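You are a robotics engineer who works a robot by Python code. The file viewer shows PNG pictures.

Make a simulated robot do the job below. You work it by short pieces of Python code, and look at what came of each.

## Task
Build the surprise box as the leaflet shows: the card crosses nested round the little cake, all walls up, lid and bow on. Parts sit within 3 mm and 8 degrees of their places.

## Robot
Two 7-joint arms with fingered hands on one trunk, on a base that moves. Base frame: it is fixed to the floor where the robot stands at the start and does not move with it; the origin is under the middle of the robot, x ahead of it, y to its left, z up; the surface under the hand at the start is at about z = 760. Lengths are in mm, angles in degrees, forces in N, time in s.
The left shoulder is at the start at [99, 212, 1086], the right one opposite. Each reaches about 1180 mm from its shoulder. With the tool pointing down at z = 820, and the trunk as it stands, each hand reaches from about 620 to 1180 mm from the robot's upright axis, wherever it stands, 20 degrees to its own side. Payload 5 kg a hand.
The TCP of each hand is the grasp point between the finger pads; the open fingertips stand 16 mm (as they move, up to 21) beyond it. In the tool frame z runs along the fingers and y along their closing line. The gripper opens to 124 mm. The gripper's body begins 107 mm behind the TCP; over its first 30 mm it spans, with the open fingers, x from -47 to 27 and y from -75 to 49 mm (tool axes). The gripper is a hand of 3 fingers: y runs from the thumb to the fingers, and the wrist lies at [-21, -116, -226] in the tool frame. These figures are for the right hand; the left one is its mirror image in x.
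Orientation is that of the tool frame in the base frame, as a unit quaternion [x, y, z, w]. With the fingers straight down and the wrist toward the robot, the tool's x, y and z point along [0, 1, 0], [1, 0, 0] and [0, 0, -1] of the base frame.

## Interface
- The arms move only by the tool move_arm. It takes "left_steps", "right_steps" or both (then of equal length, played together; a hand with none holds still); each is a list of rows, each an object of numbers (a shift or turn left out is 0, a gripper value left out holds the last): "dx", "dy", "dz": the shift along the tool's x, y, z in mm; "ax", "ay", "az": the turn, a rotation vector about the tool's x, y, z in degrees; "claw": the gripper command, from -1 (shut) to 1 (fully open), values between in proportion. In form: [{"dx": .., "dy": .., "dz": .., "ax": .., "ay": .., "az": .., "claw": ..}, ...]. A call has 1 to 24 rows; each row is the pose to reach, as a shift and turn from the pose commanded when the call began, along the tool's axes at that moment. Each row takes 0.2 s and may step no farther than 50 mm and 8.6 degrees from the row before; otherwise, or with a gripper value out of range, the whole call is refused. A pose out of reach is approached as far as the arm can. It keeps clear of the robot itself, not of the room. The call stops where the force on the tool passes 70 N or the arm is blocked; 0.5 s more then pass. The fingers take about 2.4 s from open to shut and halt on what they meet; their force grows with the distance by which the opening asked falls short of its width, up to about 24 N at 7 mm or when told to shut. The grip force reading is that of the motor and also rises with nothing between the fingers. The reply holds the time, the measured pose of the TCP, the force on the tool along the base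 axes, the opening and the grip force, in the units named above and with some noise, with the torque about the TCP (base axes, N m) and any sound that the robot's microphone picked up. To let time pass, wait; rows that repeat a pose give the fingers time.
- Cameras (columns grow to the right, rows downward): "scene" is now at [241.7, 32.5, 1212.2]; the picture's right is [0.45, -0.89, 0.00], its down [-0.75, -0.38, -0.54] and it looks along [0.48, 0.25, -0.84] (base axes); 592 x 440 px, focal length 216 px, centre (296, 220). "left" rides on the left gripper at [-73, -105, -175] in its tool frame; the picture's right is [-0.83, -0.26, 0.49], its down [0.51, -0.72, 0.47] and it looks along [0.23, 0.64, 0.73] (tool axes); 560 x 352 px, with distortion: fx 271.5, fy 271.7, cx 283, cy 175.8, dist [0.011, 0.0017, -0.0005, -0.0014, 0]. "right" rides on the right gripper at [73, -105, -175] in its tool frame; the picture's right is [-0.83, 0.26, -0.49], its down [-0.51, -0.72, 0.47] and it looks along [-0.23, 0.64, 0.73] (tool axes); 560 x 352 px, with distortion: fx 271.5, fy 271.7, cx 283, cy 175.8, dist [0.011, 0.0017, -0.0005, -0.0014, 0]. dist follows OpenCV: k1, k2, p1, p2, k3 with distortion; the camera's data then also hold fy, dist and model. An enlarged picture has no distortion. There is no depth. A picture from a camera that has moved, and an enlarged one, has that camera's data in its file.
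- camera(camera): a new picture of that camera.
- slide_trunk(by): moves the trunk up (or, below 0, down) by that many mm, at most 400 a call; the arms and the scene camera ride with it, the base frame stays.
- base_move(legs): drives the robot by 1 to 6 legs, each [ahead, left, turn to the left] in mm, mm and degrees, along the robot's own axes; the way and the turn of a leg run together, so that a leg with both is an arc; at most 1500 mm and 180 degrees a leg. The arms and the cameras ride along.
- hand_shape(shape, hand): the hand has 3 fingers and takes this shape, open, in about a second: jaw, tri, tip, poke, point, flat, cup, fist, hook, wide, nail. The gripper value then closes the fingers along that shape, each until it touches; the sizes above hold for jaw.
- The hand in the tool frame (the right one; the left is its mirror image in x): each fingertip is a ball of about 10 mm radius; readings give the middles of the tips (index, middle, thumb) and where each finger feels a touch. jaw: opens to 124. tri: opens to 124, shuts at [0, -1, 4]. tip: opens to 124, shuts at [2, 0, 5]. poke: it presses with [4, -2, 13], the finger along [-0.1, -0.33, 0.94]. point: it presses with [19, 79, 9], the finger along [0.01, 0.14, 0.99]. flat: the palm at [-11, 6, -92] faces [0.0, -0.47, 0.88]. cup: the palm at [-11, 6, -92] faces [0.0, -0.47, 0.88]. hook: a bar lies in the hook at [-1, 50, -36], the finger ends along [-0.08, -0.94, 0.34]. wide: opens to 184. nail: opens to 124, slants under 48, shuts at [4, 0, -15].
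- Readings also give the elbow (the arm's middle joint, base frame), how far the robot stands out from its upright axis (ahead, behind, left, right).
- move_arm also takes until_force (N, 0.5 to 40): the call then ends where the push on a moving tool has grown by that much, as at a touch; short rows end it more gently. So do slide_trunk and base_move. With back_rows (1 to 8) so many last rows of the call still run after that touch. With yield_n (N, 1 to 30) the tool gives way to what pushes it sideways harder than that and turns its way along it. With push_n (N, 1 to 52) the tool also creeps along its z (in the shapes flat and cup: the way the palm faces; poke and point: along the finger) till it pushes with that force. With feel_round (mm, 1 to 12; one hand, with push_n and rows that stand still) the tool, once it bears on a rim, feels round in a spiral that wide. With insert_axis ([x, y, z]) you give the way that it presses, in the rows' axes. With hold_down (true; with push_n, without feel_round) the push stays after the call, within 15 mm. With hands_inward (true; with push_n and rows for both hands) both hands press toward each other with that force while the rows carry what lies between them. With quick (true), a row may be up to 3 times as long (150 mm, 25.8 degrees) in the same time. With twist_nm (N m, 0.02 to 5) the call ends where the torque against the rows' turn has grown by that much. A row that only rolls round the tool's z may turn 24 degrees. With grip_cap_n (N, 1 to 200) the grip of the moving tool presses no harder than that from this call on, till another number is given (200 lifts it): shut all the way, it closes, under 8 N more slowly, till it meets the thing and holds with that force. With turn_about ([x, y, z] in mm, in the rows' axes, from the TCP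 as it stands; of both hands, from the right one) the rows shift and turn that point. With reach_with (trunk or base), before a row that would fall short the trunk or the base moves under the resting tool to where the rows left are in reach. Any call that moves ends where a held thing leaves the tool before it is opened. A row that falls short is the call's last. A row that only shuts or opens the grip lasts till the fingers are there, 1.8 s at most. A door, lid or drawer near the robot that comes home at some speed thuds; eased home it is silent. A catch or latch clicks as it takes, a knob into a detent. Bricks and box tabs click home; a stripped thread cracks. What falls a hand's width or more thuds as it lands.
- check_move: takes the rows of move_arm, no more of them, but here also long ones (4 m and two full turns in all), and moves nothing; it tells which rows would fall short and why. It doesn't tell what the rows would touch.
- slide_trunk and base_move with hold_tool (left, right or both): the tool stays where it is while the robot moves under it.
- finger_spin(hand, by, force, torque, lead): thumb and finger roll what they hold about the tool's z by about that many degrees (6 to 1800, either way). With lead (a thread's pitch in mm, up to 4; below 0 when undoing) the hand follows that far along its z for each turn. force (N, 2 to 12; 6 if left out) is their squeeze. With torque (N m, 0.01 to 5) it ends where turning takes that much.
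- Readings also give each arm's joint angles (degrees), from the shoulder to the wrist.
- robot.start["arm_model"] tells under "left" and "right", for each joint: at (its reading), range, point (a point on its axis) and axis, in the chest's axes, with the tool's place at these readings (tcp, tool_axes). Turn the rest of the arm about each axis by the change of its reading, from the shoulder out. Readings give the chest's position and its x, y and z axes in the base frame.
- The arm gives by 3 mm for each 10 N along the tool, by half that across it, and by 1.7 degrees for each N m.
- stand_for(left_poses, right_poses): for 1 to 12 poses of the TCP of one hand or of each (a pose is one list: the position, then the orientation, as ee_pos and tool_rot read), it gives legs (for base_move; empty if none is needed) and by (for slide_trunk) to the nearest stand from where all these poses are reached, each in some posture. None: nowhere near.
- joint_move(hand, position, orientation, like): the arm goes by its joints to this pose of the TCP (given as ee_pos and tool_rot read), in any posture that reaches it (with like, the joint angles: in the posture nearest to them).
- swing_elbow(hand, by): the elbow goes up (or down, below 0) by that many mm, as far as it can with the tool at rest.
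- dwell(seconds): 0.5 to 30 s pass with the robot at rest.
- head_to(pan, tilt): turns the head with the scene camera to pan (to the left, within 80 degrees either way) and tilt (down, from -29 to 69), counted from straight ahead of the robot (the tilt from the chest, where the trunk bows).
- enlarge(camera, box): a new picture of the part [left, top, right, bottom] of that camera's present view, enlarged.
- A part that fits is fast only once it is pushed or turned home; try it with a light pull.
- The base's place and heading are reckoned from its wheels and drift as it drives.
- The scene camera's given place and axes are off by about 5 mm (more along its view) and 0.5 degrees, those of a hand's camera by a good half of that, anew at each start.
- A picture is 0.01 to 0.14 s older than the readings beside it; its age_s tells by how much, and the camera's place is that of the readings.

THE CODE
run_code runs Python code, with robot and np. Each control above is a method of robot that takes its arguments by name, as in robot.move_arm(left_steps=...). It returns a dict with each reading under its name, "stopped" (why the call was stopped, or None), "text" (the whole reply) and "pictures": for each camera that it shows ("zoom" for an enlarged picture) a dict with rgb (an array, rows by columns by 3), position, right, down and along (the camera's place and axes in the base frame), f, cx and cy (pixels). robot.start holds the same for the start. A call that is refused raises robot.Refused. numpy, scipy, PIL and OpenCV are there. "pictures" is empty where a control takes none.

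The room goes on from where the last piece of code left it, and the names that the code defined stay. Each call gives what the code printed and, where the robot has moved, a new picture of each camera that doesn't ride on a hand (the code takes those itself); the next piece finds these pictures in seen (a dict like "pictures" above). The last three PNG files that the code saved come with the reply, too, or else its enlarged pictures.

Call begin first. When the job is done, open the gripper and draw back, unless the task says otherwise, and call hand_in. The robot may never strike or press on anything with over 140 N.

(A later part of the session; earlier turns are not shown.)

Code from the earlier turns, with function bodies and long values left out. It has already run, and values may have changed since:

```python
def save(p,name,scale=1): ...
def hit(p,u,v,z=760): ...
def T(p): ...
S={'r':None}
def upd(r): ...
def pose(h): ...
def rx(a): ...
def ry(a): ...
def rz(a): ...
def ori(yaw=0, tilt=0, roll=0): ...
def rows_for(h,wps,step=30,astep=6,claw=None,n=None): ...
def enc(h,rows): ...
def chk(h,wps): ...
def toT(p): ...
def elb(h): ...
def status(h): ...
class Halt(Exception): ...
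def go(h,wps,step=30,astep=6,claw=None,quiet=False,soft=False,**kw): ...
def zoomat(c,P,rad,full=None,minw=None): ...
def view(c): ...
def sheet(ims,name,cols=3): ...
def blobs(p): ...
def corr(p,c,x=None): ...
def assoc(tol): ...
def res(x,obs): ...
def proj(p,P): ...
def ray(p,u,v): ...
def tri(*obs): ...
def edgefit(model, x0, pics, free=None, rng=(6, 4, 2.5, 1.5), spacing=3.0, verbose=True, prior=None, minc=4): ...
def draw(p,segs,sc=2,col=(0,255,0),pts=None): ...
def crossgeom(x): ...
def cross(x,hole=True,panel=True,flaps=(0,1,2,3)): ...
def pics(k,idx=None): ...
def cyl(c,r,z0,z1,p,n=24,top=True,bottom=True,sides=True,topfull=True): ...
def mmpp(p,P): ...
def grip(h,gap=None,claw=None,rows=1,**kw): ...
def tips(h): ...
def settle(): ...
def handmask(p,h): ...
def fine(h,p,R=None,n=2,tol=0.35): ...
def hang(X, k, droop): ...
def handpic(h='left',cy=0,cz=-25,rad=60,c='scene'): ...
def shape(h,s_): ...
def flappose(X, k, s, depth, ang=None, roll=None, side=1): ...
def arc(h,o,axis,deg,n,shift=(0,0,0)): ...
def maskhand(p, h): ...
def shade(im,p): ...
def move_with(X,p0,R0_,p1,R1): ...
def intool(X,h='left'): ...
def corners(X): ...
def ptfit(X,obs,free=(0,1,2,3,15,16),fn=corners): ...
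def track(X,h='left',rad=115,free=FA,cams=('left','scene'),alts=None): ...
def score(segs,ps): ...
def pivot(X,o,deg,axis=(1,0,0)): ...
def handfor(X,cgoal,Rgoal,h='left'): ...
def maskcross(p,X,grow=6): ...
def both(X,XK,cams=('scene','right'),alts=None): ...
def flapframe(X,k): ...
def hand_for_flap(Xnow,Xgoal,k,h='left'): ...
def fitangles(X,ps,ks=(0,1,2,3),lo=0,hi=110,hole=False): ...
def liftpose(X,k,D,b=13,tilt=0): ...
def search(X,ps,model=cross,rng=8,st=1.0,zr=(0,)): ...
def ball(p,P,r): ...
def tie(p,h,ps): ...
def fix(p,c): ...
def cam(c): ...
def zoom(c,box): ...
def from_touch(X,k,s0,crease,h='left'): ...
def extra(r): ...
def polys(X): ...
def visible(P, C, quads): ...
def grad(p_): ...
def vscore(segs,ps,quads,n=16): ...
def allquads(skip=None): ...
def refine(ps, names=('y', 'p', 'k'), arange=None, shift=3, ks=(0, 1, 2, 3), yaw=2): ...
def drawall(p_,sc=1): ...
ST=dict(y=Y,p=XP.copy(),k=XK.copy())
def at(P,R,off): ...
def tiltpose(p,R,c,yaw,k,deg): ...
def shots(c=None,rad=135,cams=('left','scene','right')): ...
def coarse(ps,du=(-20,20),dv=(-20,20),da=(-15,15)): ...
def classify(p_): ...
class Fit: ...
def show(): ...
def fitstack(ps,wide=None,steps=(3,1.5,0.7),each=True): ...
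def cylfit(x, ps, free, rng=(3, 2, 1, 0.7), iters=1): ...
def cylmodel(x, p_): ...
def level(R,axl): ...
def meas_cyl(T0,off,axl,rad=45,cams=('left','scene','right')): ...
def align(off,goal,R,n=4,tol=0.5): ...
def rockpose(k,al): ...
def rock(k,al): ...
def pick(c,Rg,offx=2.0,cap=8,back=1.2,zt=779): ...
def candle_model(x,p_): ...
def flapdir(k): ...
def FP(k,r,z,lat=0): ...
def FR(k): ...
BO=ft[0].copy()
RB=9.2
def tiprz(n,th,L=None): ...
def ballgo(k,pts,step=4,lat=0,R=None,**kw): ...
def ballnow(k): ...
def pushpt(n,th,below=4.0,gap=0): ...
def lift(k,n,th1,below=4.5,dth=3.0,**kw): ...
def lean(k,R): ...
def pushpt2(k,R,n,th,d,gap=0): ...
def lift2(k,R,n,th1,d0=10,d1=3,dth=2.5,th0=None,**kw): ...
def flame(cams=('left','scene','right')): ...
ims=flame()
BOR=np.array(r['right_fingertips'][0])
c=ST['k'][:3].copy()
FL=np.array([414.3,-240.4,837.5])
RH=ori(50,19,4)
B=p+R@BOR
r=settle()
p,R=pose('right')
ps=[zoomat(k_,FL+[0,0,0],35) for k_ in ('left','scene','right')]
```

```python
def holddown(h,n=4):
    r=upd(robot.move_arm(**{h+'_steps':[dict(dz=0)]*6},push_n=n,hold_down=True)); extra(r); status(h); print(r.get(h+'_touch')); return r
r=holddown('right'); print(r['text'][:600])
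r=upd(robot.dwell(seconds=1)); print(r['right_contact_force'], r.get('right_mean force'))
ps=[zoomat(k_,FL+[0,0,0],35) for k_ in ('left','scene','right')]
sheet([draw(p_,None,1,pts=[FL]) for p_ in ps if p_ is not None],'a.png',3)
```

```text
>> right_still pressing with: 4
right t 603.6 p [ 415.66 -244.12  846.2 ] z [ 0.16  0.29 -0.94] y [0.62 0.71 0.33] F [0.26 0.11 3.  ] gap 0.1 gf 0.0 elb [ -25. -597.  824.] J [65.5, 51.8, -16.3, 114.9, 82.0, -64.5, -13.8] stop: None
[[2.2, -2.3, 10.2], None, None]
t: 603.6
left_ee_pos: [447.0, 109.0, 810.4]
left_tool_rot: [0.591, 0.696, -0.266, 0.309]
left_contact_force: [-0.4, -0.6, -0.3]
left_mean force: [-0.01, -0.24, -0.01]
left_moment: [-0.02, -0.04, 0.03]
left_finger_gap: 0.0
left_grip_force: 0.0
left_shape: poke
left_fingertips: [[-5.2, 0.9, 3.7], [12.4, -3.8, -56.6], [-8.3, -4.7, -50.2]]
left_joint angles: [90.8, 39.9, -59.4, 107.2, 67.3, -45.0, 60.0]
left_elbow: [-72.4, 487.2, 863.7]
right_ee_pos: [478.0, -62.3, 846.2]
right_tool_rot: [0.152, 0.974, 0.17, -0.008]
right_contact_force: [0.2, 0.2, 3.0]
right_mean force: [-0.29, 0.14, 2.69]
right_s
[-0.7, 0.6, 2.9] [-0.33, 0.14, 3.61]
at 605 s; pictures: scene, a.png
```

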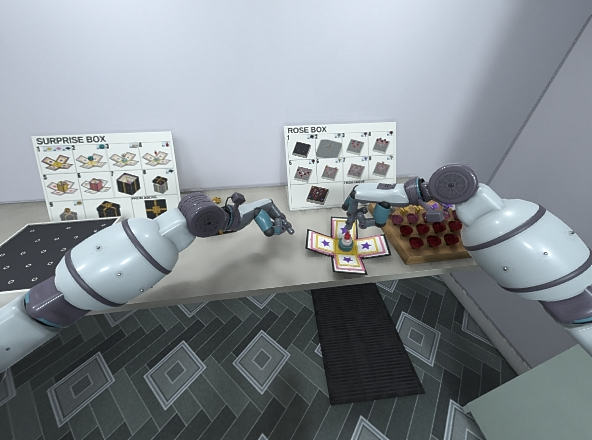

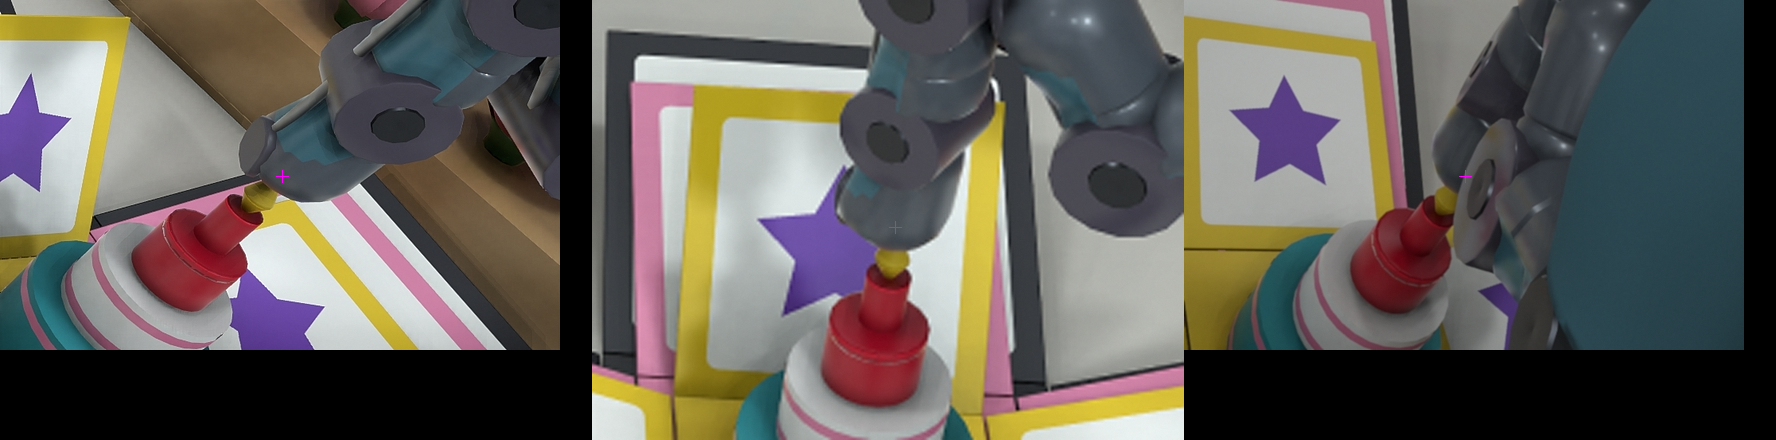

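```python
k=1; R1=ori(ST['k'][3],0,-42)
a_=lean(k,R1); s=pushpt2(k,R1,'k',ST['k'][7+k],10,gap=3)
ballgo(k,[s+a_*30+[4,0]],step=10,R=R1,quiet=True)
ballgo(k,[s],step=4,R=R1,until_force=3); settle(); print(ballnow(k),s)
lift2(k,R1,'k',40,d0=10,d1=7,until_force=4); status('left'); status('right')
b=[zoomat(c,FP(k,60,795),100) for c in ('left','scene','right')]
sheet([drawall(p_,1) for p_ in b],'a.png',3)
```

```text
>> right_still pressing with: 4
  >> right_still pressing with: 4
left t 607.6 p [ 443.84 -113.22  775.  ] z [-0.16 -0.65 -0.74] y [ 0.97 -0.24  0.  ] F [ 0.05 -0.13  0.3 ] gap 0.0 gf 0.1 elb [140. 448. 849.] J [90.7, 35.2, -62.2, 107.4, 56.6, -49.3, 64.7] stop: None
[125.3  775.54   0.64] [124.39 774.71]
  >> right_still pressing with: 4
lift k 1 ball [108.76 801.18  -0.16] goal [109.96 802.5 ] None
left t 610.7 p [ 440.55 -129.43  800.8 ] z [-0.16 -0.64 -0.75] y [ 0.97 -0.24 -0.  ] F [-0.74  0.31  0.  ] gap 0.0 gf 0.1 elb [153. 434. 861.] J [92.9, 33.8, -62.2, 108.3, 55.9, -52.1, 67.2] stop: None
right t 610.7 p [ 415.82 -244.51  846.1 ] z [ 0.16  0.29 -0.94] y [0.62 0.71 0.33] F [-1.51 -0.23  4.2 ] gap 0.1 gf 0.2 elb [ -28. -598.  823.] J [65.5, 51.8, -16.4, 114.8, 82.0, -64.5, -14.0] stop: None
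at 611 s; pictures: scene, a.png
```

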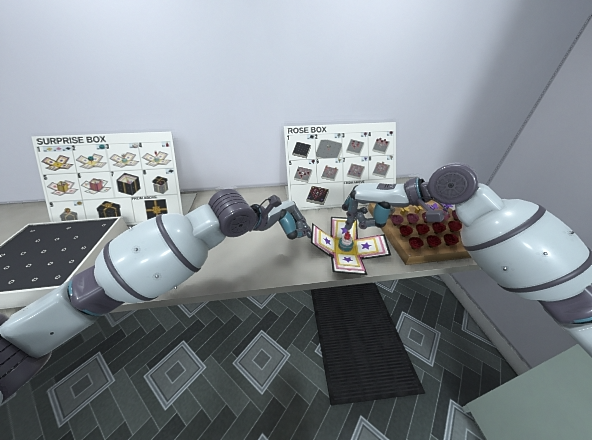

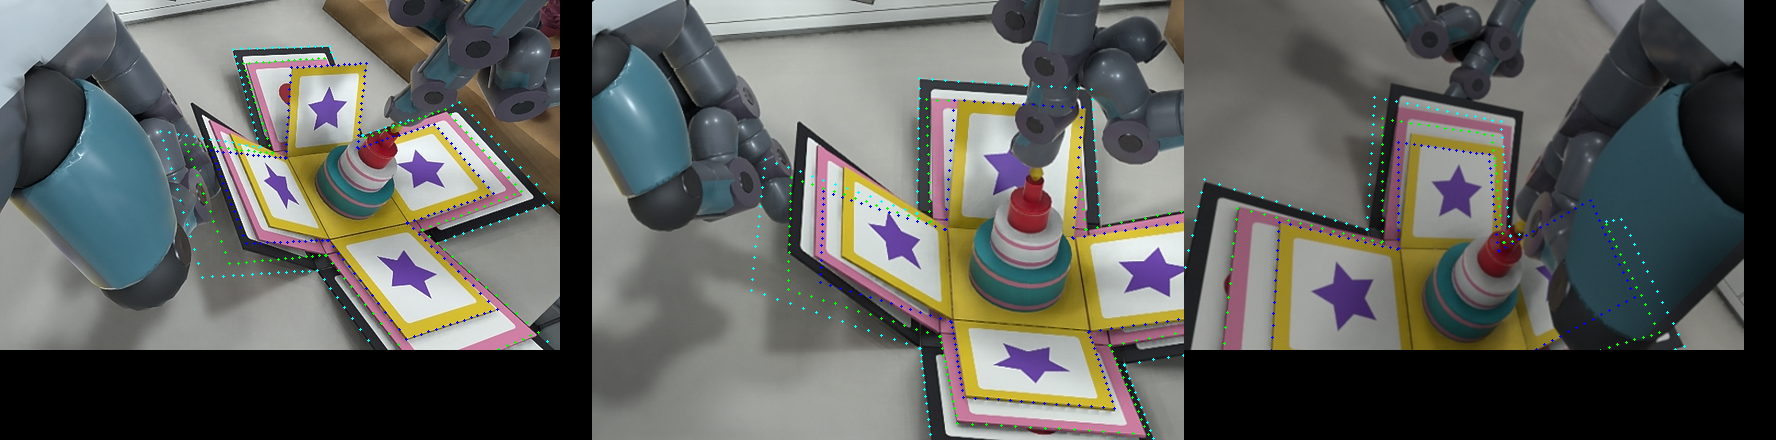

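```python
def quiet_extra():
    pass
lift2(k,R1,'k',63,d0=7,d1=3,th0=40,until_force=4)
b=ballnow(k); ballgo(k,[b[:2]+[10,0],b[:2]+[25,25]],step=6,R=R1,quiet=True); settle()
ST['k'][8]=62; ST['p'][8]=58; ST['y'][8]=53
ps=shots(rad=130)
fitstack(ps,wide={('k',1):(45,75),('p',1):(40,72),('y',1):(35,68)},steps=(1.5,0.7))
sheet([drawall(p_,1) for p_ in ps],'a.png',3)
```

```text
>> right_still pressing with: 4
lift k 1 ball [ 87.35 827.12  -0.48] goal [ 87.14 825.76] None
  >> right_still pressing with: 4
y [ 416.3 -241.1  -13.5] [56.2 54.5 16.5 17.2]
p [ 416.3 -241.7  -13.1] [16.2 58.8 18.8 18.8]
k [ 415.7 -240.8  -14. ] [16.2 63.8 20.2 20.2]
at 616 s; pictures: scene, a.png
```

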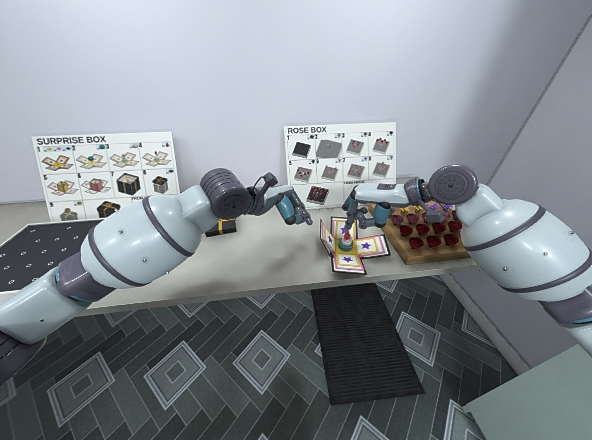

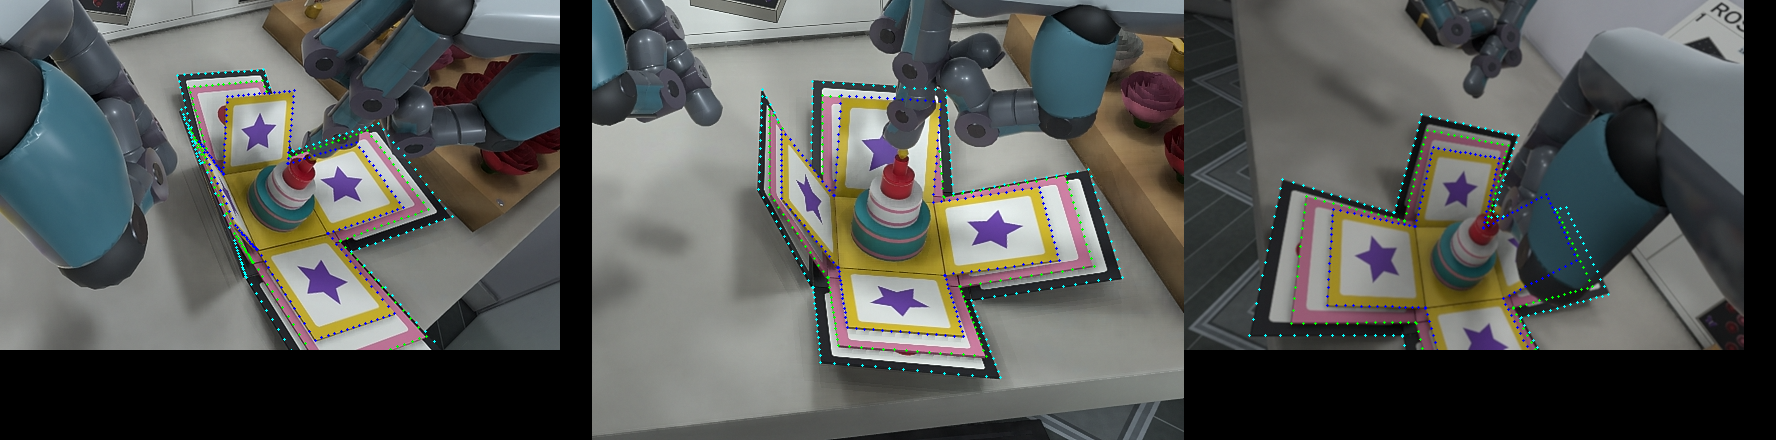

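```python
_extra=extra
def extra(r):
    r2={k_:v for k_,v in r.items() if 'still pressing' not in k_}
    if 'text' in r2: r2['text']='\n'.join(l for l in r2['text'].split('\n') if 'still pressing' not in l)
    _extra(r2)
def presspt(n,th,ds=3.0,nn=9.6):
    X=ST[n]; t=np.radians(th); return np.array([X[4],X[2]])+(X[5]+ds)*np.array([np.cos(t),np.sin(t)])+nn*np.array([-np.sin(t),np.cos(t)])
k=1; R2=ori(ST['k'][3],0,-15); print(lean(k,R2))
s=presspt('p',ST['p'][7+k]+4)
w=[(at(FP(k,105,868),R1,BO),R1),(at(FP(k,s[0]+4,862),R2,BO),R2),(at(FP(k,*s),R2,BO),R2)]
print(s,str(chk('left',w))[:300])
go('left',w[:2],step=10,astep=5,quiet=True)
go('left',w[2:],step=4,until_force=3); settle(); print(ballnow(k),s)
a=[zoomat(c,FP(k,60,815),65) for c in ('left','scene','right')]
ballgo(k,[presspt('p',t) for t in np.linspace(ST['p'][7+k]+2,35,11)],step=5,R=R2,until_force=4); settle(); print(ballnow(k),presspt('p',35))
b=[zoomat(c,FP(k,60,815),65) for c in ('left','scene','right')]
sheet(a+b,'a.png',3); status('right')
```

```text
[0.16 0.99]
[ 63.78 835.06] every row is in reach
left fingertips at the last pose, as now bent (base frame): [[467.0, 3.0, 834.0], [458.0, 34.0, 887.0], [461.0, 13.0, 887.0]]
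Traceback (most recent call last):
  File "code71", line 5, in extra
    _extra(r)
    ~~~~~~^^^
  File "code71", line 5, in extra
    _extra(r)
    ~~~~~~^^^
  File "code71", line 5, in extra
    _extra(r)
    ~~~~~~^^^
  File "code71", line 4, in extra
    if not SHOWT[0]: r=dict(r,text='\n'.join(l for l in r['text'].split('\n') if '_touch' not in l))
                                            ^^^^^^^^^^^^^^^^^^^^^^^^^^^^^^^^^^^^^^^^^^^^^^^^^^^^^^^
RecursionError: maximum recursion depth exceeded
at 618 s; pictures: scene
```

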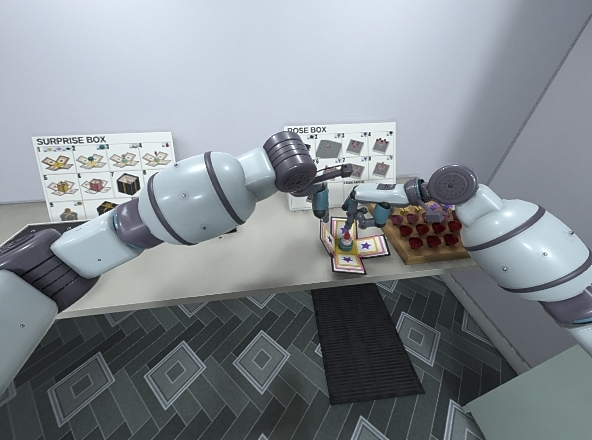

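```python
print([l.split(':')[0] for l in S['r']['text'].split('\n')])
STD=('t','ee_pos','tool_rot','contact_force','mean force','moment','finger_gap','grip_force','shape','fingertips','joint angles','elbow','touch','still pressing with')
KNOWN=set(l.split(':')[0] for l in S['r']['text'].split('\n'))|{h+'_'+s_ for h in ('left','right') for s_ in STD}
def extra(r):
    L=[l for l in r['text'].split('\n') if l.strip() and l.split(':')[0] not in KNOWN]
    if L: print('  >>',' | '.join(L)[:400])
status('left'); status('right')
go('left',w[1:2],step=10,astep=5,quiet=True)
go('left',w[2:],step=4,until_force=3); settle(); print(ballnow(k),s)
a=[zoomat(c,FP(k,60,815),65) for c in ('left','scene','right')]
ballgo(k,[presspt('p',t) for t in np.linspace(ST['p'][7+k]+2,35,11)],step=5,R=R2,until_force=4); settle(); print(ballnow(k),presspt('p',35))
b=[zoomat(c,FP(k,60,815),65) for c in ('left','scene','right')]
sheet(a+b,'a.png',3); status('right')
```

```text
['t', 'left_ee_pos', 'left_tool_rot', 'left_contact_force', 'left_moment', 'left_finger_gap', 'left_grip_force', 'left_shape', 'left_fingertips', 'left_joint angles', 'left_elbow', 'right_ee_pos', 'right_tool_rot', 'right_contact_force', 'right_still pressing with', 'right_moment', 'right_finger_gap', 'right_grip_force', 'right_shape', 'right_fingertips', 'right_touch', 'right_joint angles', 'right_elbow', "left joints allow a turn about the tool's z of", 'trunk travel left (down, up)', 'robot x, y, heading', 'stands out', 'chest position', 'chest axes', 'head pan, tilt', 'stops so far']
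left t 618.0 p [ 433.06 -170.35  864.5 ] z [-0.06 -0.26 -0.96] y [ 0.97 -0.24 -0.  ] F [-0.37  0.16 -0.1 ] gap 0.0 gf 0.0 elb [239. 349. 958.] J [109.9, 22.6, -70.3, 107.9, 49.8, -79.5, 70.9] stop: None
right t 618.0 p [ 416.13 -244.54  846.6 ] z [ 0.17  0.29 -0.94] y [0.62 0.71 0.33] F [ 1.04 -0.11  3.8 ] gap 0.1 gf 0.0 elb [ -28. -598.  823.] J [65.4, 51.8, -16.3, 114.8, 81.9, -64.3, -14.0] stop: None
left t 620.5 p [ 431.31 -173.2   836.4 ] z [-0.06 -0.25 -0.97] y [ 0.97 -0.24  0.  ] F [-0.25 -0.33 -0.1 ] gap 0.0 gf 0.1 elb [237. 347. 944.] J [108.3, 22.8, -71.9, 107.8, 47.9, -77.5, 71.0] stop: None
[ 64.02 834.26   0.19] [ 63.78 835.06]
left t 623.7 p [ 438.69 -144.82  816.5 ] z [-0.07 -0.25 -0.97] y [ 0.97 -0.24 -0.01] F [-0.38  0.38 -0.3 ] gap 0.0 gf 0.0 elb [223. 373. 932.] J [107.0, 26.1, -72.3, 108.2, 48.3, -75.1, 69.2] stop: None
[ 93.76 814.15   0.06] [ 94.1 814.7]
right t 624.2 p [ 416.19 -244.67  846.4 ] z [ 0.17  0.29 -0.94] y [0.62 0.71 0.33] F [0.01 1.3  3.8 ] gap 0.1 gf 0.0 elb [ -26. -598.  826.] J [65.4, 51.8, -16.3, 114.8, 82.0, -64.4, -14.0] stop: None
at 624 s; pictures: scene, a.png
```

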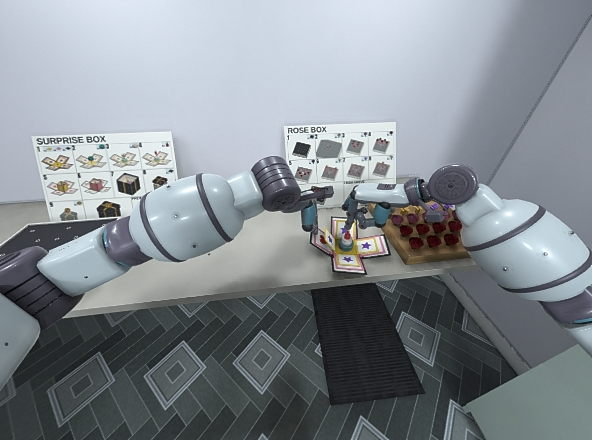

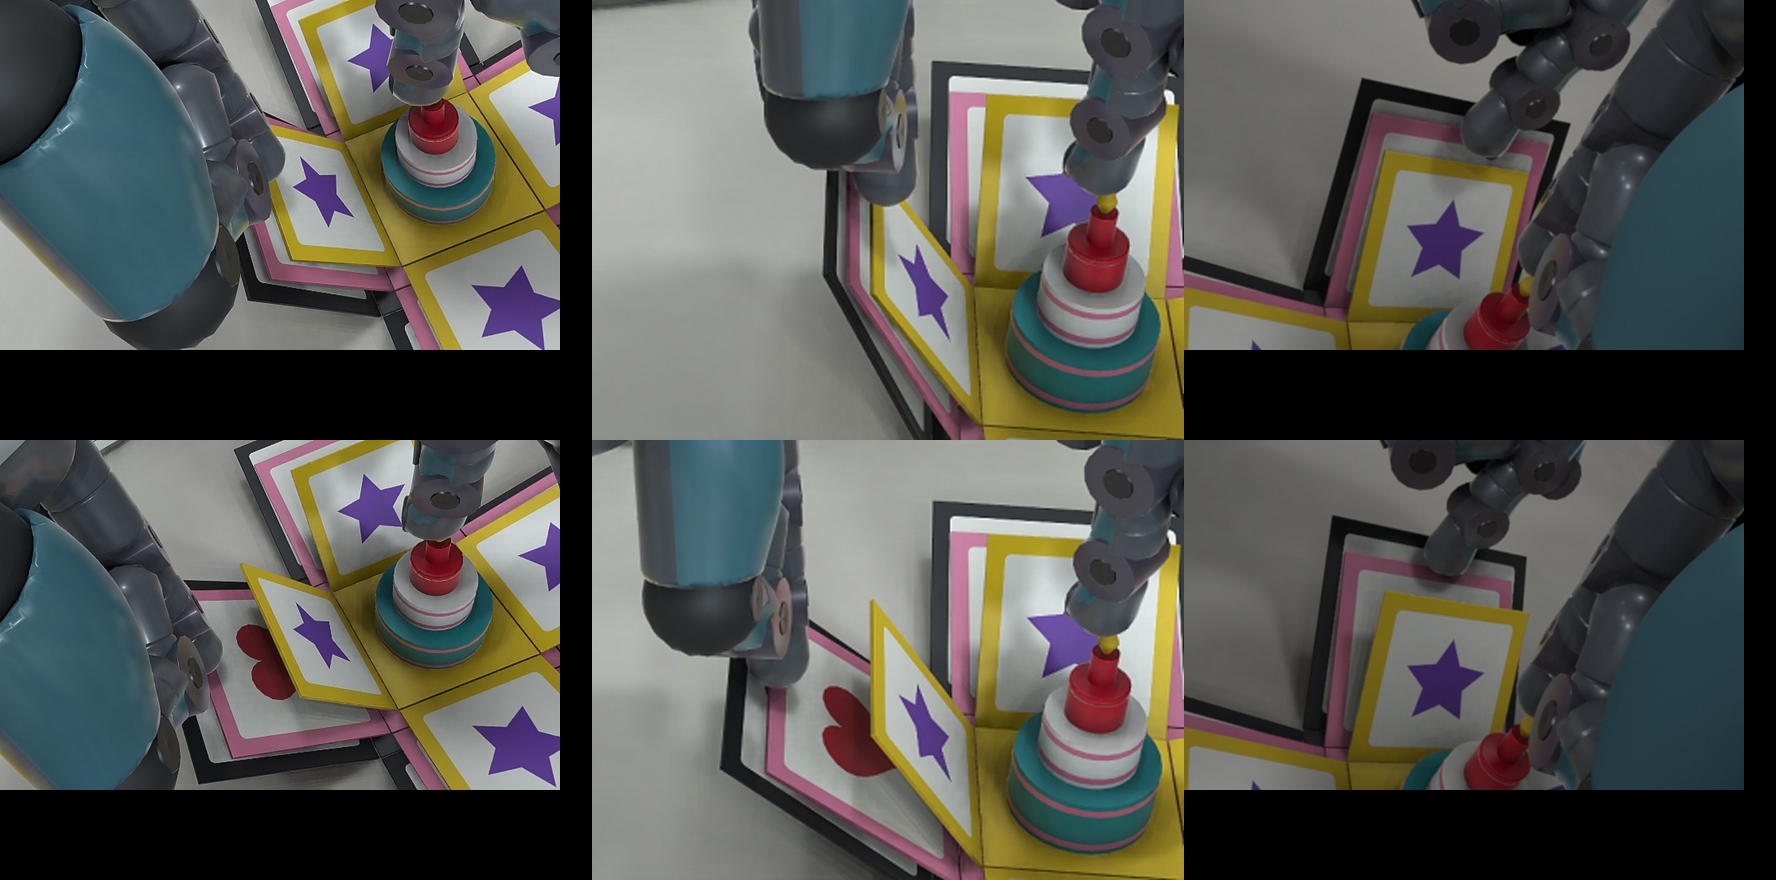

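```python
def pushpt2(k,R,n,th,d,gap=0):
    a=lean(k,R); le=min(np.arctan2(a[0],a[1]),np.radians(90-th)); a=np.array([np.sin(le),np.cos(le)])
    nr=np.array([-a[1],a[0]]); return tiprz(n,th)-nr*(RB+0.6+gap)-a*d
ST['p'][8]=35; ST['k'][8]=38
R3=ori(ST['k'][3],0,-30)
s=pushpt2(k,R3,'y',ST['y'][7+k],4,gap=3); print(s)
b=ballnow(k)
go('left',[(at(FP(k,b[0]-5,b[1]+4),R2,BO),R2),(at(FP(k,s[0]+6,s[1]+7),R3,BO),R3),(at(FP(k,*s),R3,BO),R3)],step=4,astep=4,until_force=4,quiet=True)
lift2(k,R3,'y',90,d0=4,d1=5,dth=3,until_force=4)
b=ballnow(k); ballgo(k,[b[:2]+[8,3],b[:2]+[40,30]],step=8,R=R3,quiet=True); settle()
ST['y'][8]=90
ps=shots(rad=130)
fitstack(ps,wide={('k',1):(28,50),('p',1):(25,48),('y',1):(78,102)},steps=(1.5,0.7))
sheet([drawall(p_,1) for p_ in ps],'a.png',3)
```

```text
[ 77.1 807.1]
lift y 1 ball [ 41.24 822.24   1.89] goal [ 40.49 822.58] None
y [ 416.6 -242.6  -13.5] [58.5 87.8 16.5 17.2]
p [ 416.3 -243.2  -13.3] [14.8 34.8 18.8 18. ]
k [ 416. -242.  -14.] [17.  37.8 19.5 18.8]
at 632 s; pictures: scene, a.png
```

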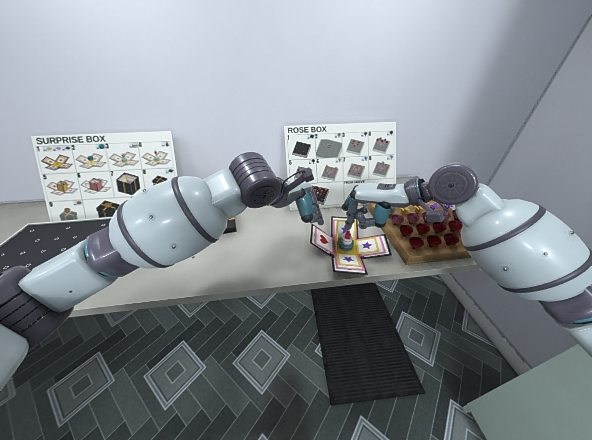

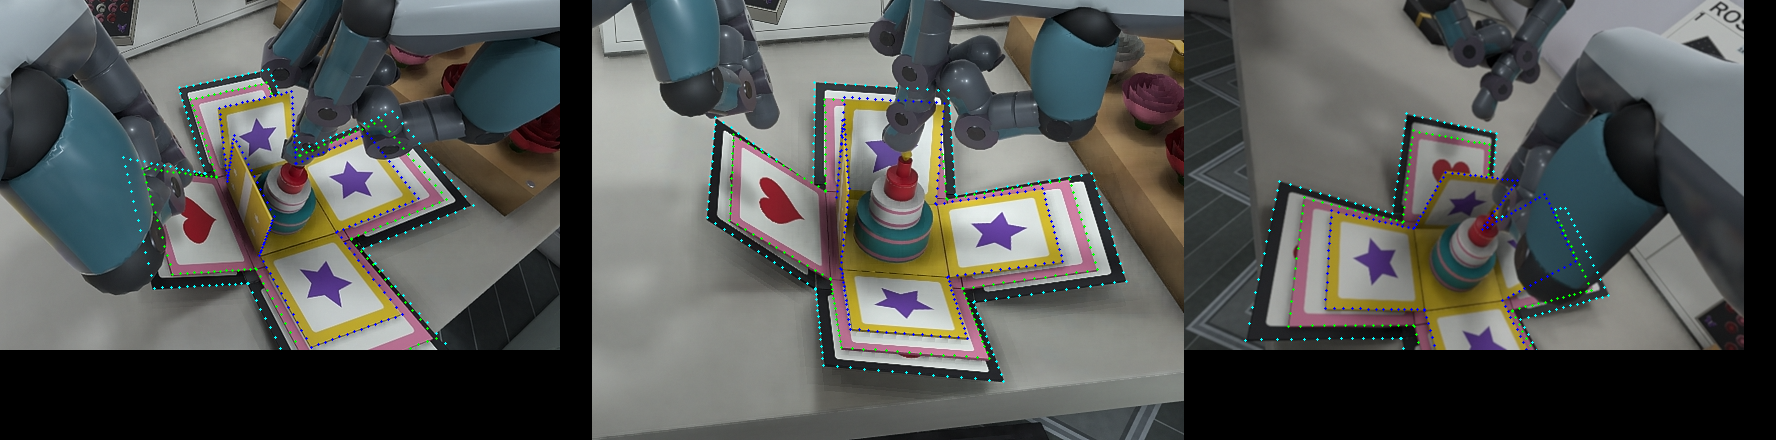

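```python
BOS={'left':BO,'right':BOR}; FDS={'left':np.array([0.1,-0.33,0.94]),'right':np.array([-0.1,-0.33,0.94])}; PH=['left']
def lean(k,R):
    a=-(R@FDS[PH[0]]); e=flapdir(k); v=np.array([a@e,a[2]]); return v/np.linalg.norm(v)
def W(k,pt,R,lat=0): return (at(FP(k,pt[0],pt[1],lat),R,BOS[PH[0]]),R)
def ballgo(k,pts,step=4,lat=0,R=None,**kw): return go(PH[0],[W(k,p_,R,lat) for p_ in pts],step=step,**kw)
def ballnow(k):
    p,R=pose(PH[0]); b=p+R@BOS[PH[0]]; d=b-FP(k,0,b[2]); e=flapdir(k); return np.array([d@e,b[2],d@np.array([-e[1],e[0],0])])
def okay(w):
    t=str(chk(PH[0],w)); return 'ok' if 'every row' in t else t[:400]
def must(r):
    if r['stopped']: raise Halt(r['stopped'])
def stepA(k,R,th1,d0=10):
    a_=lean(k,R); s=pushpt2(k,R,'k',ST['k'][7+k],d0,gap=3)
    must(go(PH[0],[W(k,s+a_*28+[5,0],R)],step=12,astep=5,quiet=True,until_force=5))
    must(ballgo(k,[s],step=4,R=R,until_force=3,quiet=True)); settle(); print('under',ballnow(k),s)
    must(lift2(k,R,'k',th1,d0=d0,d1=4,until_force=4))
    b=ballnow(k); ballgo(k,[b[:2]+[9,1],b[:2]+[20,25]],step=6,R=R,quiet=True); settle()
    ST['k'][7+k]=th1; dl=np.degrees((6.9*np.sin(np.radians(th1))+1.6*np.cos(np.radians(th1))-1.5)/72.5); ST['p'][7+k]=max(ST['p'][7+k],th1-dl); ST['y'][7+k]=max(ST['y'][7+k],th1-2*dl)
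def stepB(k,R,n,th1,ds=3.0):
    th0=ST[n][7+k]; s=presspt(n,th0+4,ds); b=ballnow(k); zt=max(b[1],s[1]+22)
    must(go(PH[0],[W(k,[b[0],zt],pose(PH[0])[1]),W(k,[s[0]+3,s[1]+22],R)],step=10,astep=5,quiet=True))
    must(ballgo(k,[s],step=4,R=R,until_force=3,quiet=True)); settle(); print('over',ballnow(k),s)
    must(ballgo(k,[presspt(n,t,ds) for t in np.linspace(th0+2,th1,int((th0-th1)/2.5)+2)],step=5,R=R,until_force=4,quiet=True)); settle(); print('pressed',ballnow(k),presspt(n,th1,ds))
    ST[n][7+k]=th1
    if n=='p': ST['k'][7+k]=min(ST['k'][7+k],th1+3)
def stepC(k,R,n,th1=90,d0=4,d1=5,direct=False):
    s=pushpt2(k,R,n,ST[n][7+k],d0,gap=3); b=ballnow(k)
    if direct: w=[W(k,s+lean(k,R)*25+[4,0],R),W(k,s,R)]
    else: w=[W(k,b[:2]+[-3,4],pose(PH[0])[1]),W(k,s+[5,6],R),W(k,s,R)]
    must(go(PH[0],w,step=5,astep=4,until_force=4,quiet=True))
    must(lift2(k,R,n,th1,d0=d0,d1=d1,dth=3,until_force=4))
    b=ballnow(k); ballgo(k,[b[:2]+[8,3],b[:2]+[35,32]],step=8,R=R,quiet=True); settle(); ST[n][7+k]=th1
def look(k=None,rg=10,steps=(1.5,0.7)):
    ps=shots(rad=130)
    wide={} if k is None else {(n,k):(max(-1,ST[n][7+k]-rg),ST[n][7+k]+rg) for n in 'kpy'}
    fitstack(ps,wide=wide,steps=steps); sheet([drawall(p_,1) for p_ in ps],'a.png',3); return ps
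yw=ST['k'][3]
NR=[ori(yw-90,8,28),ori(yw-90,10,3),ori(yw-90,10,18)]
FRr=[ori(yw-90,8,-30),ori(yw-90,10,-14),ori(yw-90,10,-26)]
for k,Rs in ((2,NR),(0,FRr)):
    print(k,[np.degrees(np.arctan2(*lean(k,R))).round() for R in Rs])
    print(okay([W(k,[140,860],Rs[0]),W(k,[124,775],Rs[0]),W(k,[87,826],Rs[0])]))
    print(okay([W(k,[140,860],Rs[1]),W(k,[64,835],Rs[1]),W(k,[94,815],Rs[1])]))
    print(okay([W(k,[140,860],Rs[2]),W(k,[77,807],Rs[2]),W(k,[38,822],Rs[2])]))
```

```text
2 [np.float64(34.0), np.float64(9.0), np.float64(24.0)]
ok
ok
ok
0 [np.float64(24.0), np.float64(8.0), np.float64(20.0)]
left hand would fall short: row 1, 2, 3 (row 1: the arm is stretched; short by 27.0 mm and 13.0 degrees; the last pose is in reach with the trunk moved by -50.0 mm; with reach_with the robot looks for a place from which the rows are in reach)
left fingertips at the last pose, as now bent (base frame): [[563.0, -47.0, 827.0], [605.0, -27.0, 868.0], [584.0, -30.0, 874.0]]
ok
left hand would fall short: row 1, 2 (row 1: the arm is stretched; short by 20.0 mm and 10.0 degrees; another posture of the arm reaches the last pose; with reach_with the robot looks for a place from which the rows are in reach)
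left fingertips at the last pose, as now bent (base frame): [[514.0, -55.0, 823.0], [553.0, -33.0, 867.0], [532.0, -37.0, 871.0]]
at 632 s; pictures: scene
```

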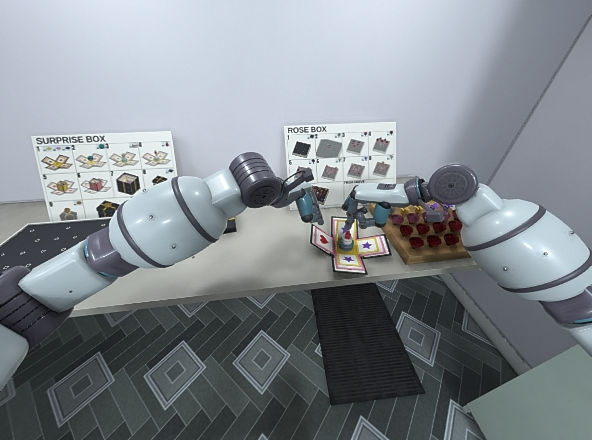

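```python
p,R=pose('left')
w=[W(1,[120,880],R3),W(1,[110,885],ori(-60,5,0),lat=90),W(2,[150,860],NR[0],lat=-30),W(2,[150,830],NR[0])]
print([x_[0].round() for x_ in w], okay(w))
go('left',w,step=20,astep=6); status('right')
stepA(2,NR[0],63); status('right')
ps=look(2)
```

```text
[array([ 445., -120.,  881.]), array([ 359., -110.,  888.]), array([ 280., -176.,  865.]), array([ 273., -205.,  835.])] ok
left t 637.5 p [ 271.43 -206.91  837.  ] z [ 0.42 -0.24 -0.88] y [-0.3  -0.95  0.12] F [ 1.   -0.21  1.  ] gap 0.0 gf 0.0 elb [218. 392. 950.] J [108.9, 28.1, -78.0, 123.9, 64.4, -51.9, -18.6] stop: None
right t 637.5 p [ 416.57 -244.28  844.4 ] z [ 0.17  0.29 -0.94] y [0.62 0.71 0.33] F [-0.32  1.55  4.  ] gap 0.1 gf 0.1 elb [ -25. -596.  824.] J [65.2, 51.8, -16.4, 114.8, 81.8, -64.2, -14.1] stop: None
under [125.97 771.1   -0.52] [125.67 773.39]
lift k 2 ball [ 87.46 826.88  -0.65] goal [ 88.12 825.75] None
right t 649.3 p [ 416.17 -245.2   828.9 ] z [ 0.16  0.29 -0.94] y [0.63 0.71 0.33] F [ 0.55 -0.23  0.9 ] gap 0.1 gf 0.0 elb [ -33. -598.  819.] J [64.1, 51.7, -16.4, 114.5, 81.5, -63.4, -15.0] stop: None
y [ 415.8 -252.3  -14.4] [60.8 87.8 53.5 18.8]
p [ 415.2 -252.3  -13.6] [14.8 35.5 59.3 18. ]
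k [ 414.6 -251.4  -14.5] [14.8 37.  63.5 19.5]
at 649 s; pictures: scene, a.png
```

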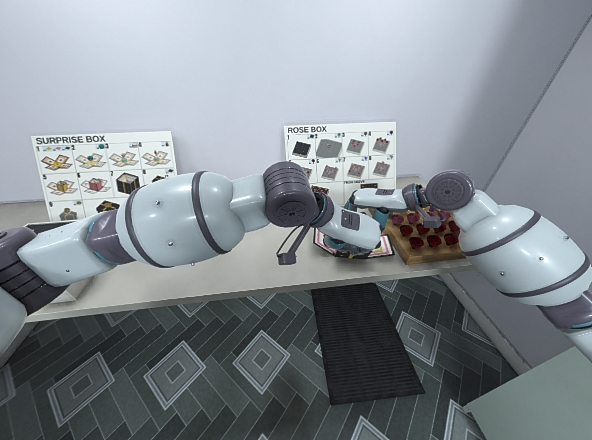

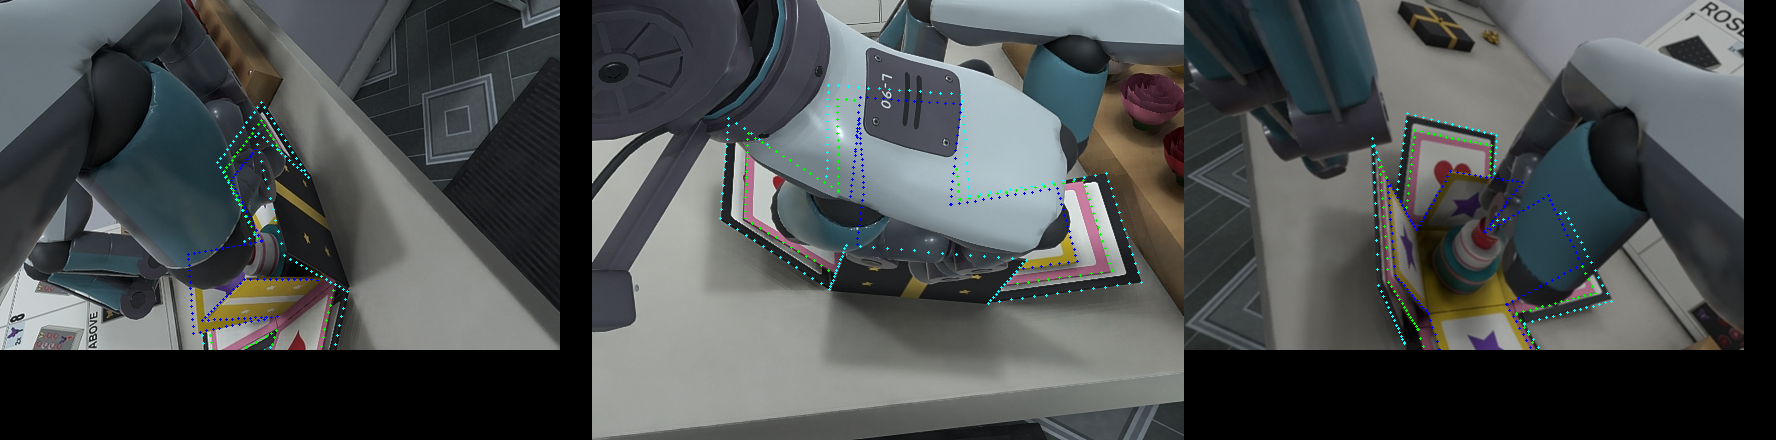

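```python
p,R=pose('right'); go('right',[(p+[0,2,8],R),(p+[0,2,70],R)],step=8)
p,R=pose('left'); go('left',[(p+[-10,20,25],R),(np.array([350,-60,900.]),ori(-60,5,0))],step=20)
shape('right','tri'); r=grip('right',gap=4,rows=2,grip_cap_n=8); r=settle(); r=settle(); print(r['right_fingertips'],r['right_finger_gap'])
ps=look(2)
```

```text
>> right joints allow a turn about the tool's z of: [160.0, -170.0]
  >> right joints allow a turn about the tool's z of: [160.0, -170.0]
  >> right joints allow a turn about the tool's z of: [160.0, -170.0]
  >> right joints allow a turn about the tool's z of: [160.0, -170.0]
  >> right joints allow a turn about the tool's z of: [160.0, -170.0]
right t 653.3 p [ 417.39 -243.11  898.8 ] z [ 0.16  0.29 -0.94] y [0.63 0.71 0.32] F [0.37 0.61 0.  ] gap 0.1 gf 0.0 elb [  -4. -599.  842.] J [71.3, 52.0, -16.5, 115.3, 83.3, -68.4, -10.2] stop: None
left t 655.9 p [349.75 -60.03 897.9 ] z [ 0.04 -0.08 -1.  ] y [ 0.5  -0.86  0.09] F [-0.44  0.51  0.3 ] gap 0.0 gf 0.1 elb [181. 479. 999.] J [113.6, 40.4, -69.6, 120.6, 74.2, -64.9, 19.6] stop: None
  >> right joints allow a turn about the tool's z of: [160.0, -170.0]
[[10.9, 65.2, 6.3], [-13.1, 12.0, 4.8], [0.2, -16.1, 2.9]] 39.4
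y [ 415.8 -253.1  -14.2] [59.2 87.  54.  17.2]
p [ 415.2 -253.1  -13.6] [15.5 35.5 60.5 17.2]
k [ 414.3 -252.8  -14.1] [16.2 37.  64.  19.5]
at 664 s; pictures: scene, a.png
```

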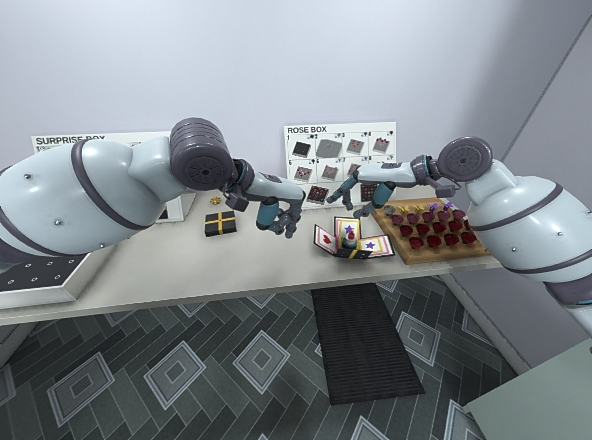

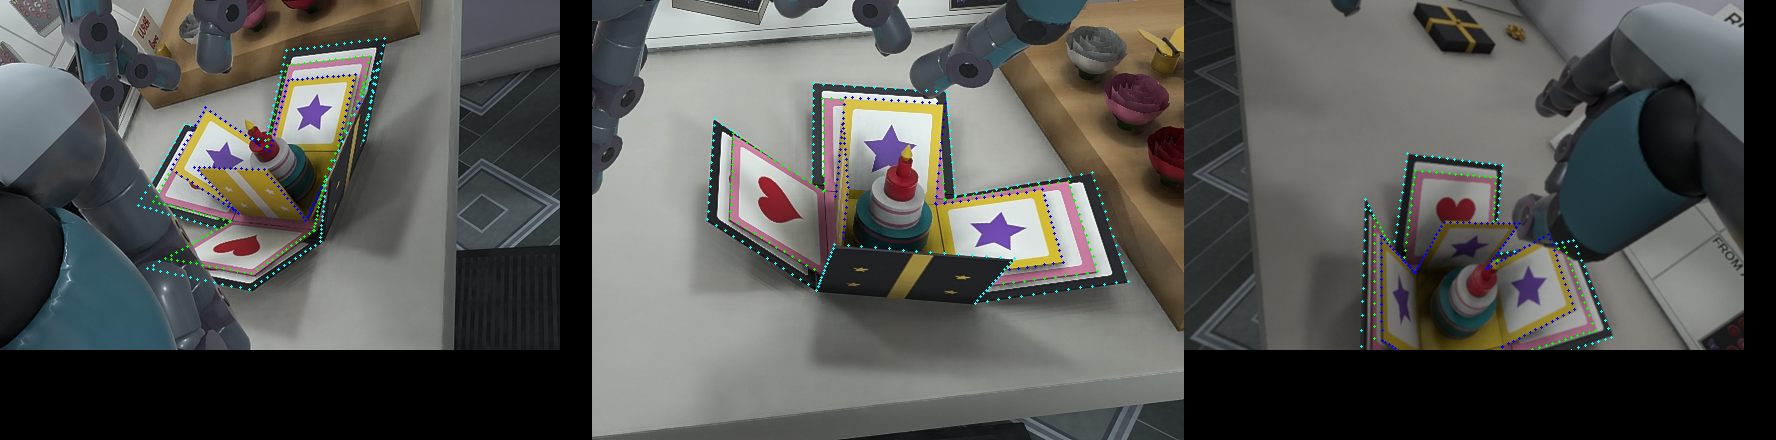

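```python
KNOWN|={"right joints allow a turn about the tool's z of",'trunk travel right (down, up)','trunk travel'}
RH=ori(66)
p,R=pose('right'); go('right',[(np.array([414,-253,905.]),RH)],step=10,astep=4)
r=grip('right',claw=0.6,rows=1,grip_cap_n=200); print(r['right_fingertips'],r.get('right_touch'))
for g in (40,15,4):
    r=grip('right',gap=g,rows=1); r=settle(); print(r['right_fingertips'],r['right_finger_gap'],r['right_grip_force'],r.get('right_touch'))
```

```text
right t 668.2 p [ 413.6  -252.04  904.2 ] z [-0.01 -0.01 -1.  ] y [ 0.41  0.91 -0.01] F [ 0.46 -0.2  -0.8 ] gap 10.5 gf 0.1 elb [  75. -576.  891.] J [88.3, 48.4, -28.9, 106.7, 87.4, -90.6, -22.1] stop: None
[[12.1, 58.8, 5.3], [-12.0, 59.2, 5.1], [0.0, -60.5, 3.8]] None
[[11.2, 30.0, 5.2], [-10.8, 29.3, 5.2], [0.4, -31.2, 4.1]] 39.4 0.0 None
[[11.9, 17.2, 4.6], [-11.8, 16.9, 4.9], [0.5, -18.1, 4.7]] 15.3 0.0 None
[[11.2, 10.9, 5.2], [-12.1, 10.7, 2.9], [0.1, -12.8, 3.5]] 4.2 0.1 None
at 676 s; pictures: scene
```

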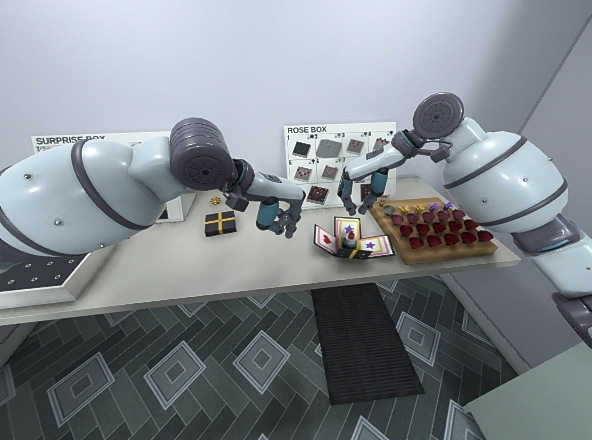

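```python
def seat(h,RH,n=3.5,first=False):
    c=ST['k'][:3].copy()*0.5+ST['y'][:3]*0.5; c[2]=0; o=[0,2.0,4.3]
    grip(h,gap=13,rows=1)
    go(h,[(at(c+[0,0,856],RH,o),RH)],step=12,astep=5,quiet=True); fine(h,at(c+[0,0,850],RH,o),RH,n=1)
    must(go(h,[(at(c+[0,0,825.5],RH,o),RH)],step=2.5,until_force=2.5,quiet=True)); fine(h,at(c+[0,0,825],RH,o),RH,n=1)
    r=grip(h,gap=1.5,rows=2,grip_cap_n=3); r=settle(); print(r[h+'_fingertips'],r[h+'_finger_gap'],r[h+'_grip_force'],r.get(h+'_touch'))
    p,R=pose(h); go(h,[(p+[0,0,-9],RH)],step=0.8,until_force=1.5,quiet=True)
    r=holddown(h,n); print(r[h+'_fingertips'])
seat('right',RH)
ps=[zoomat(k_,FP(0,0,825),55) for k_ in ('left','scene','right')]
sheet(ps,'a.png',3)
```

```text
right t 679.9 p [ 413.58 -255.4   854.6 ] z [-0. -0. -1.] y [ 0.41  0.91 -0.  ] F [-1.   -0.55 -0.6 ] gap 14.5 gf 0.1 elb [  55. -576.  871.] J [83.1, 49.2, -29.0, 107.2, 85.4, -86.6, -24.8] stop: None
right t 685.2 p [ 414.17 -254.02  827.9 ] z [-0.  0. -1.] y [ 0.41  0.91 -0.  ] F [ 0.17 -0.62  0.2 ] gap 13.5 gf 0.0 elb [  47. -577.  859.] J [80.8, 49.1, -29.4, 107.1, 84.1, -84.6, -26.1] stop: None
[[13.6, 7.2, 4.8], [-11.8, 7.2, 5.2], [0.1, -11.5, 3.6]] 0.0 2.5 [[6.1, 3.8, 4.9], [-6.3, 3.0, 14.0], [2.3, -2.7, 4.7]]
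  >> stopped in row 3 (right hand): the force on the tool changed by as much as was asked; the commanded pose now lies on the row's line, as far along as the tool got
right t 689.5 p [ 414.29 -253.75  827.4 ] z [ 0.  0. -1.] y [0.41 0.91 0.  ] F [-0.27 -0.64  3.7 ] gap 0.0 gf 2.8 elb [  47. -580.  860.] J [80.7, 49.1, -29.4, 107.1, 84.0, -84.5, -26.1] stop: None
[[6.0, 3.9, 6.4], [-5.9, 2.8, 14.7], [2.0, -2.3, 4.2]]
[[13.6, 7.2, 4.8], [-11.8, 7.2, 5.2], [0.1, -11.5, 3.6]]
at 690 s; pictures: scene, a.png
```

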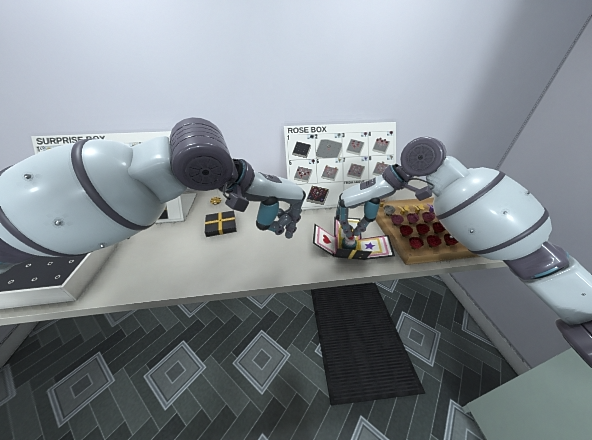

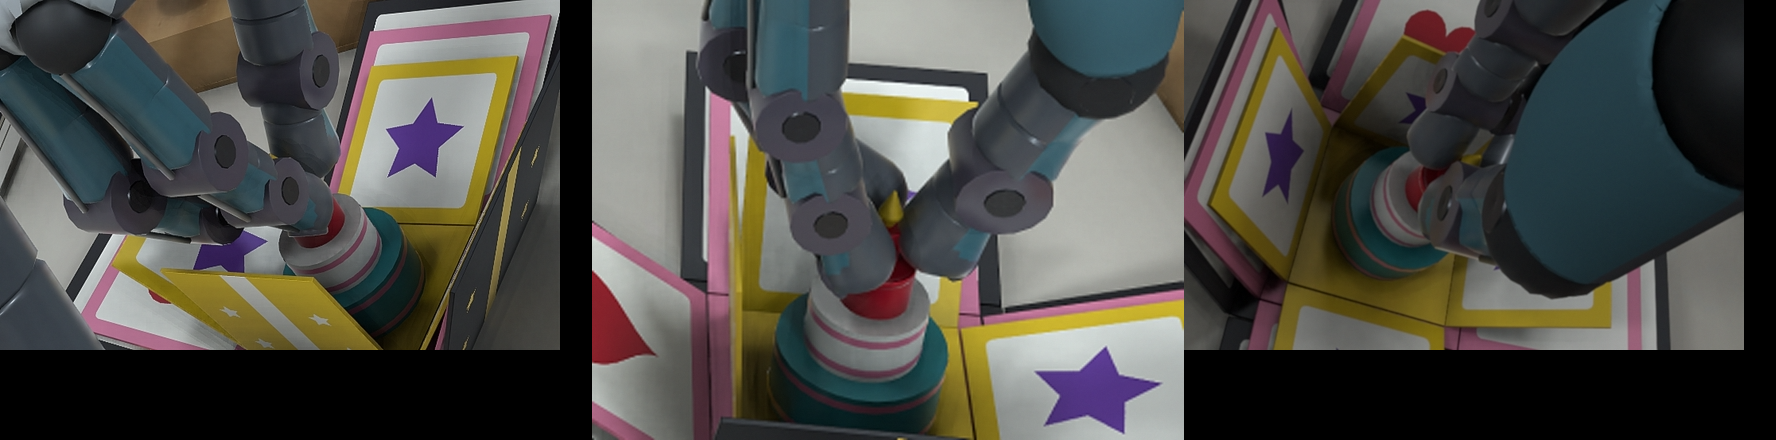

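```python
p,R=pose('right')
r=go('right',[(p+[0,17,0],RH)],step=1.5,push_n=1.5); r=holddown('right',3.5)
d=pose('right')[0]-p
for n in ST: ST[n][:2]+=d[:2]
ps=look()
```

```text
right t 693.2 p [ 413.6  -236.94  827.3 ] z [ 0.  0. -1.] y [0.41 0.91 0.01] F [-0.59 -0.62  0.9 ] gap 0.0 gf 3.2 elb [  50. -570.  858.] J [81.1, 48.0, -30.0, 107.8, 83.2, -84.4, -24.9] stop: None
right t 694.6 p [ 413.51 -236.9   826.8 ] z [ 0.01  0.   -1.  ] y [0.4  0.92 0.01] F [-0.16 -0.37  4.9 ] gap 0.0 gf 3.2 elb [  53. -569.  856.] J [81.0, 48.0, -30.0, 107.8, 83.2, -84.3, -25.0] stop: None
[[5.8, 4.4, 6.1], [-6.0, 1.8, 15.2], [1.3, -1.9, 4.1]]
y [ 413.4 -235.3  -19. ] [61.5 84.8 54.  16.5]
p [ 412.8 -235.   -18.5] [15.5 36.2 59.  18. ]
k [ 411.9 -234.7  -18.9] [16.2 37.  64.  18.8]
at 695 s; pictures: scene, a.png
```

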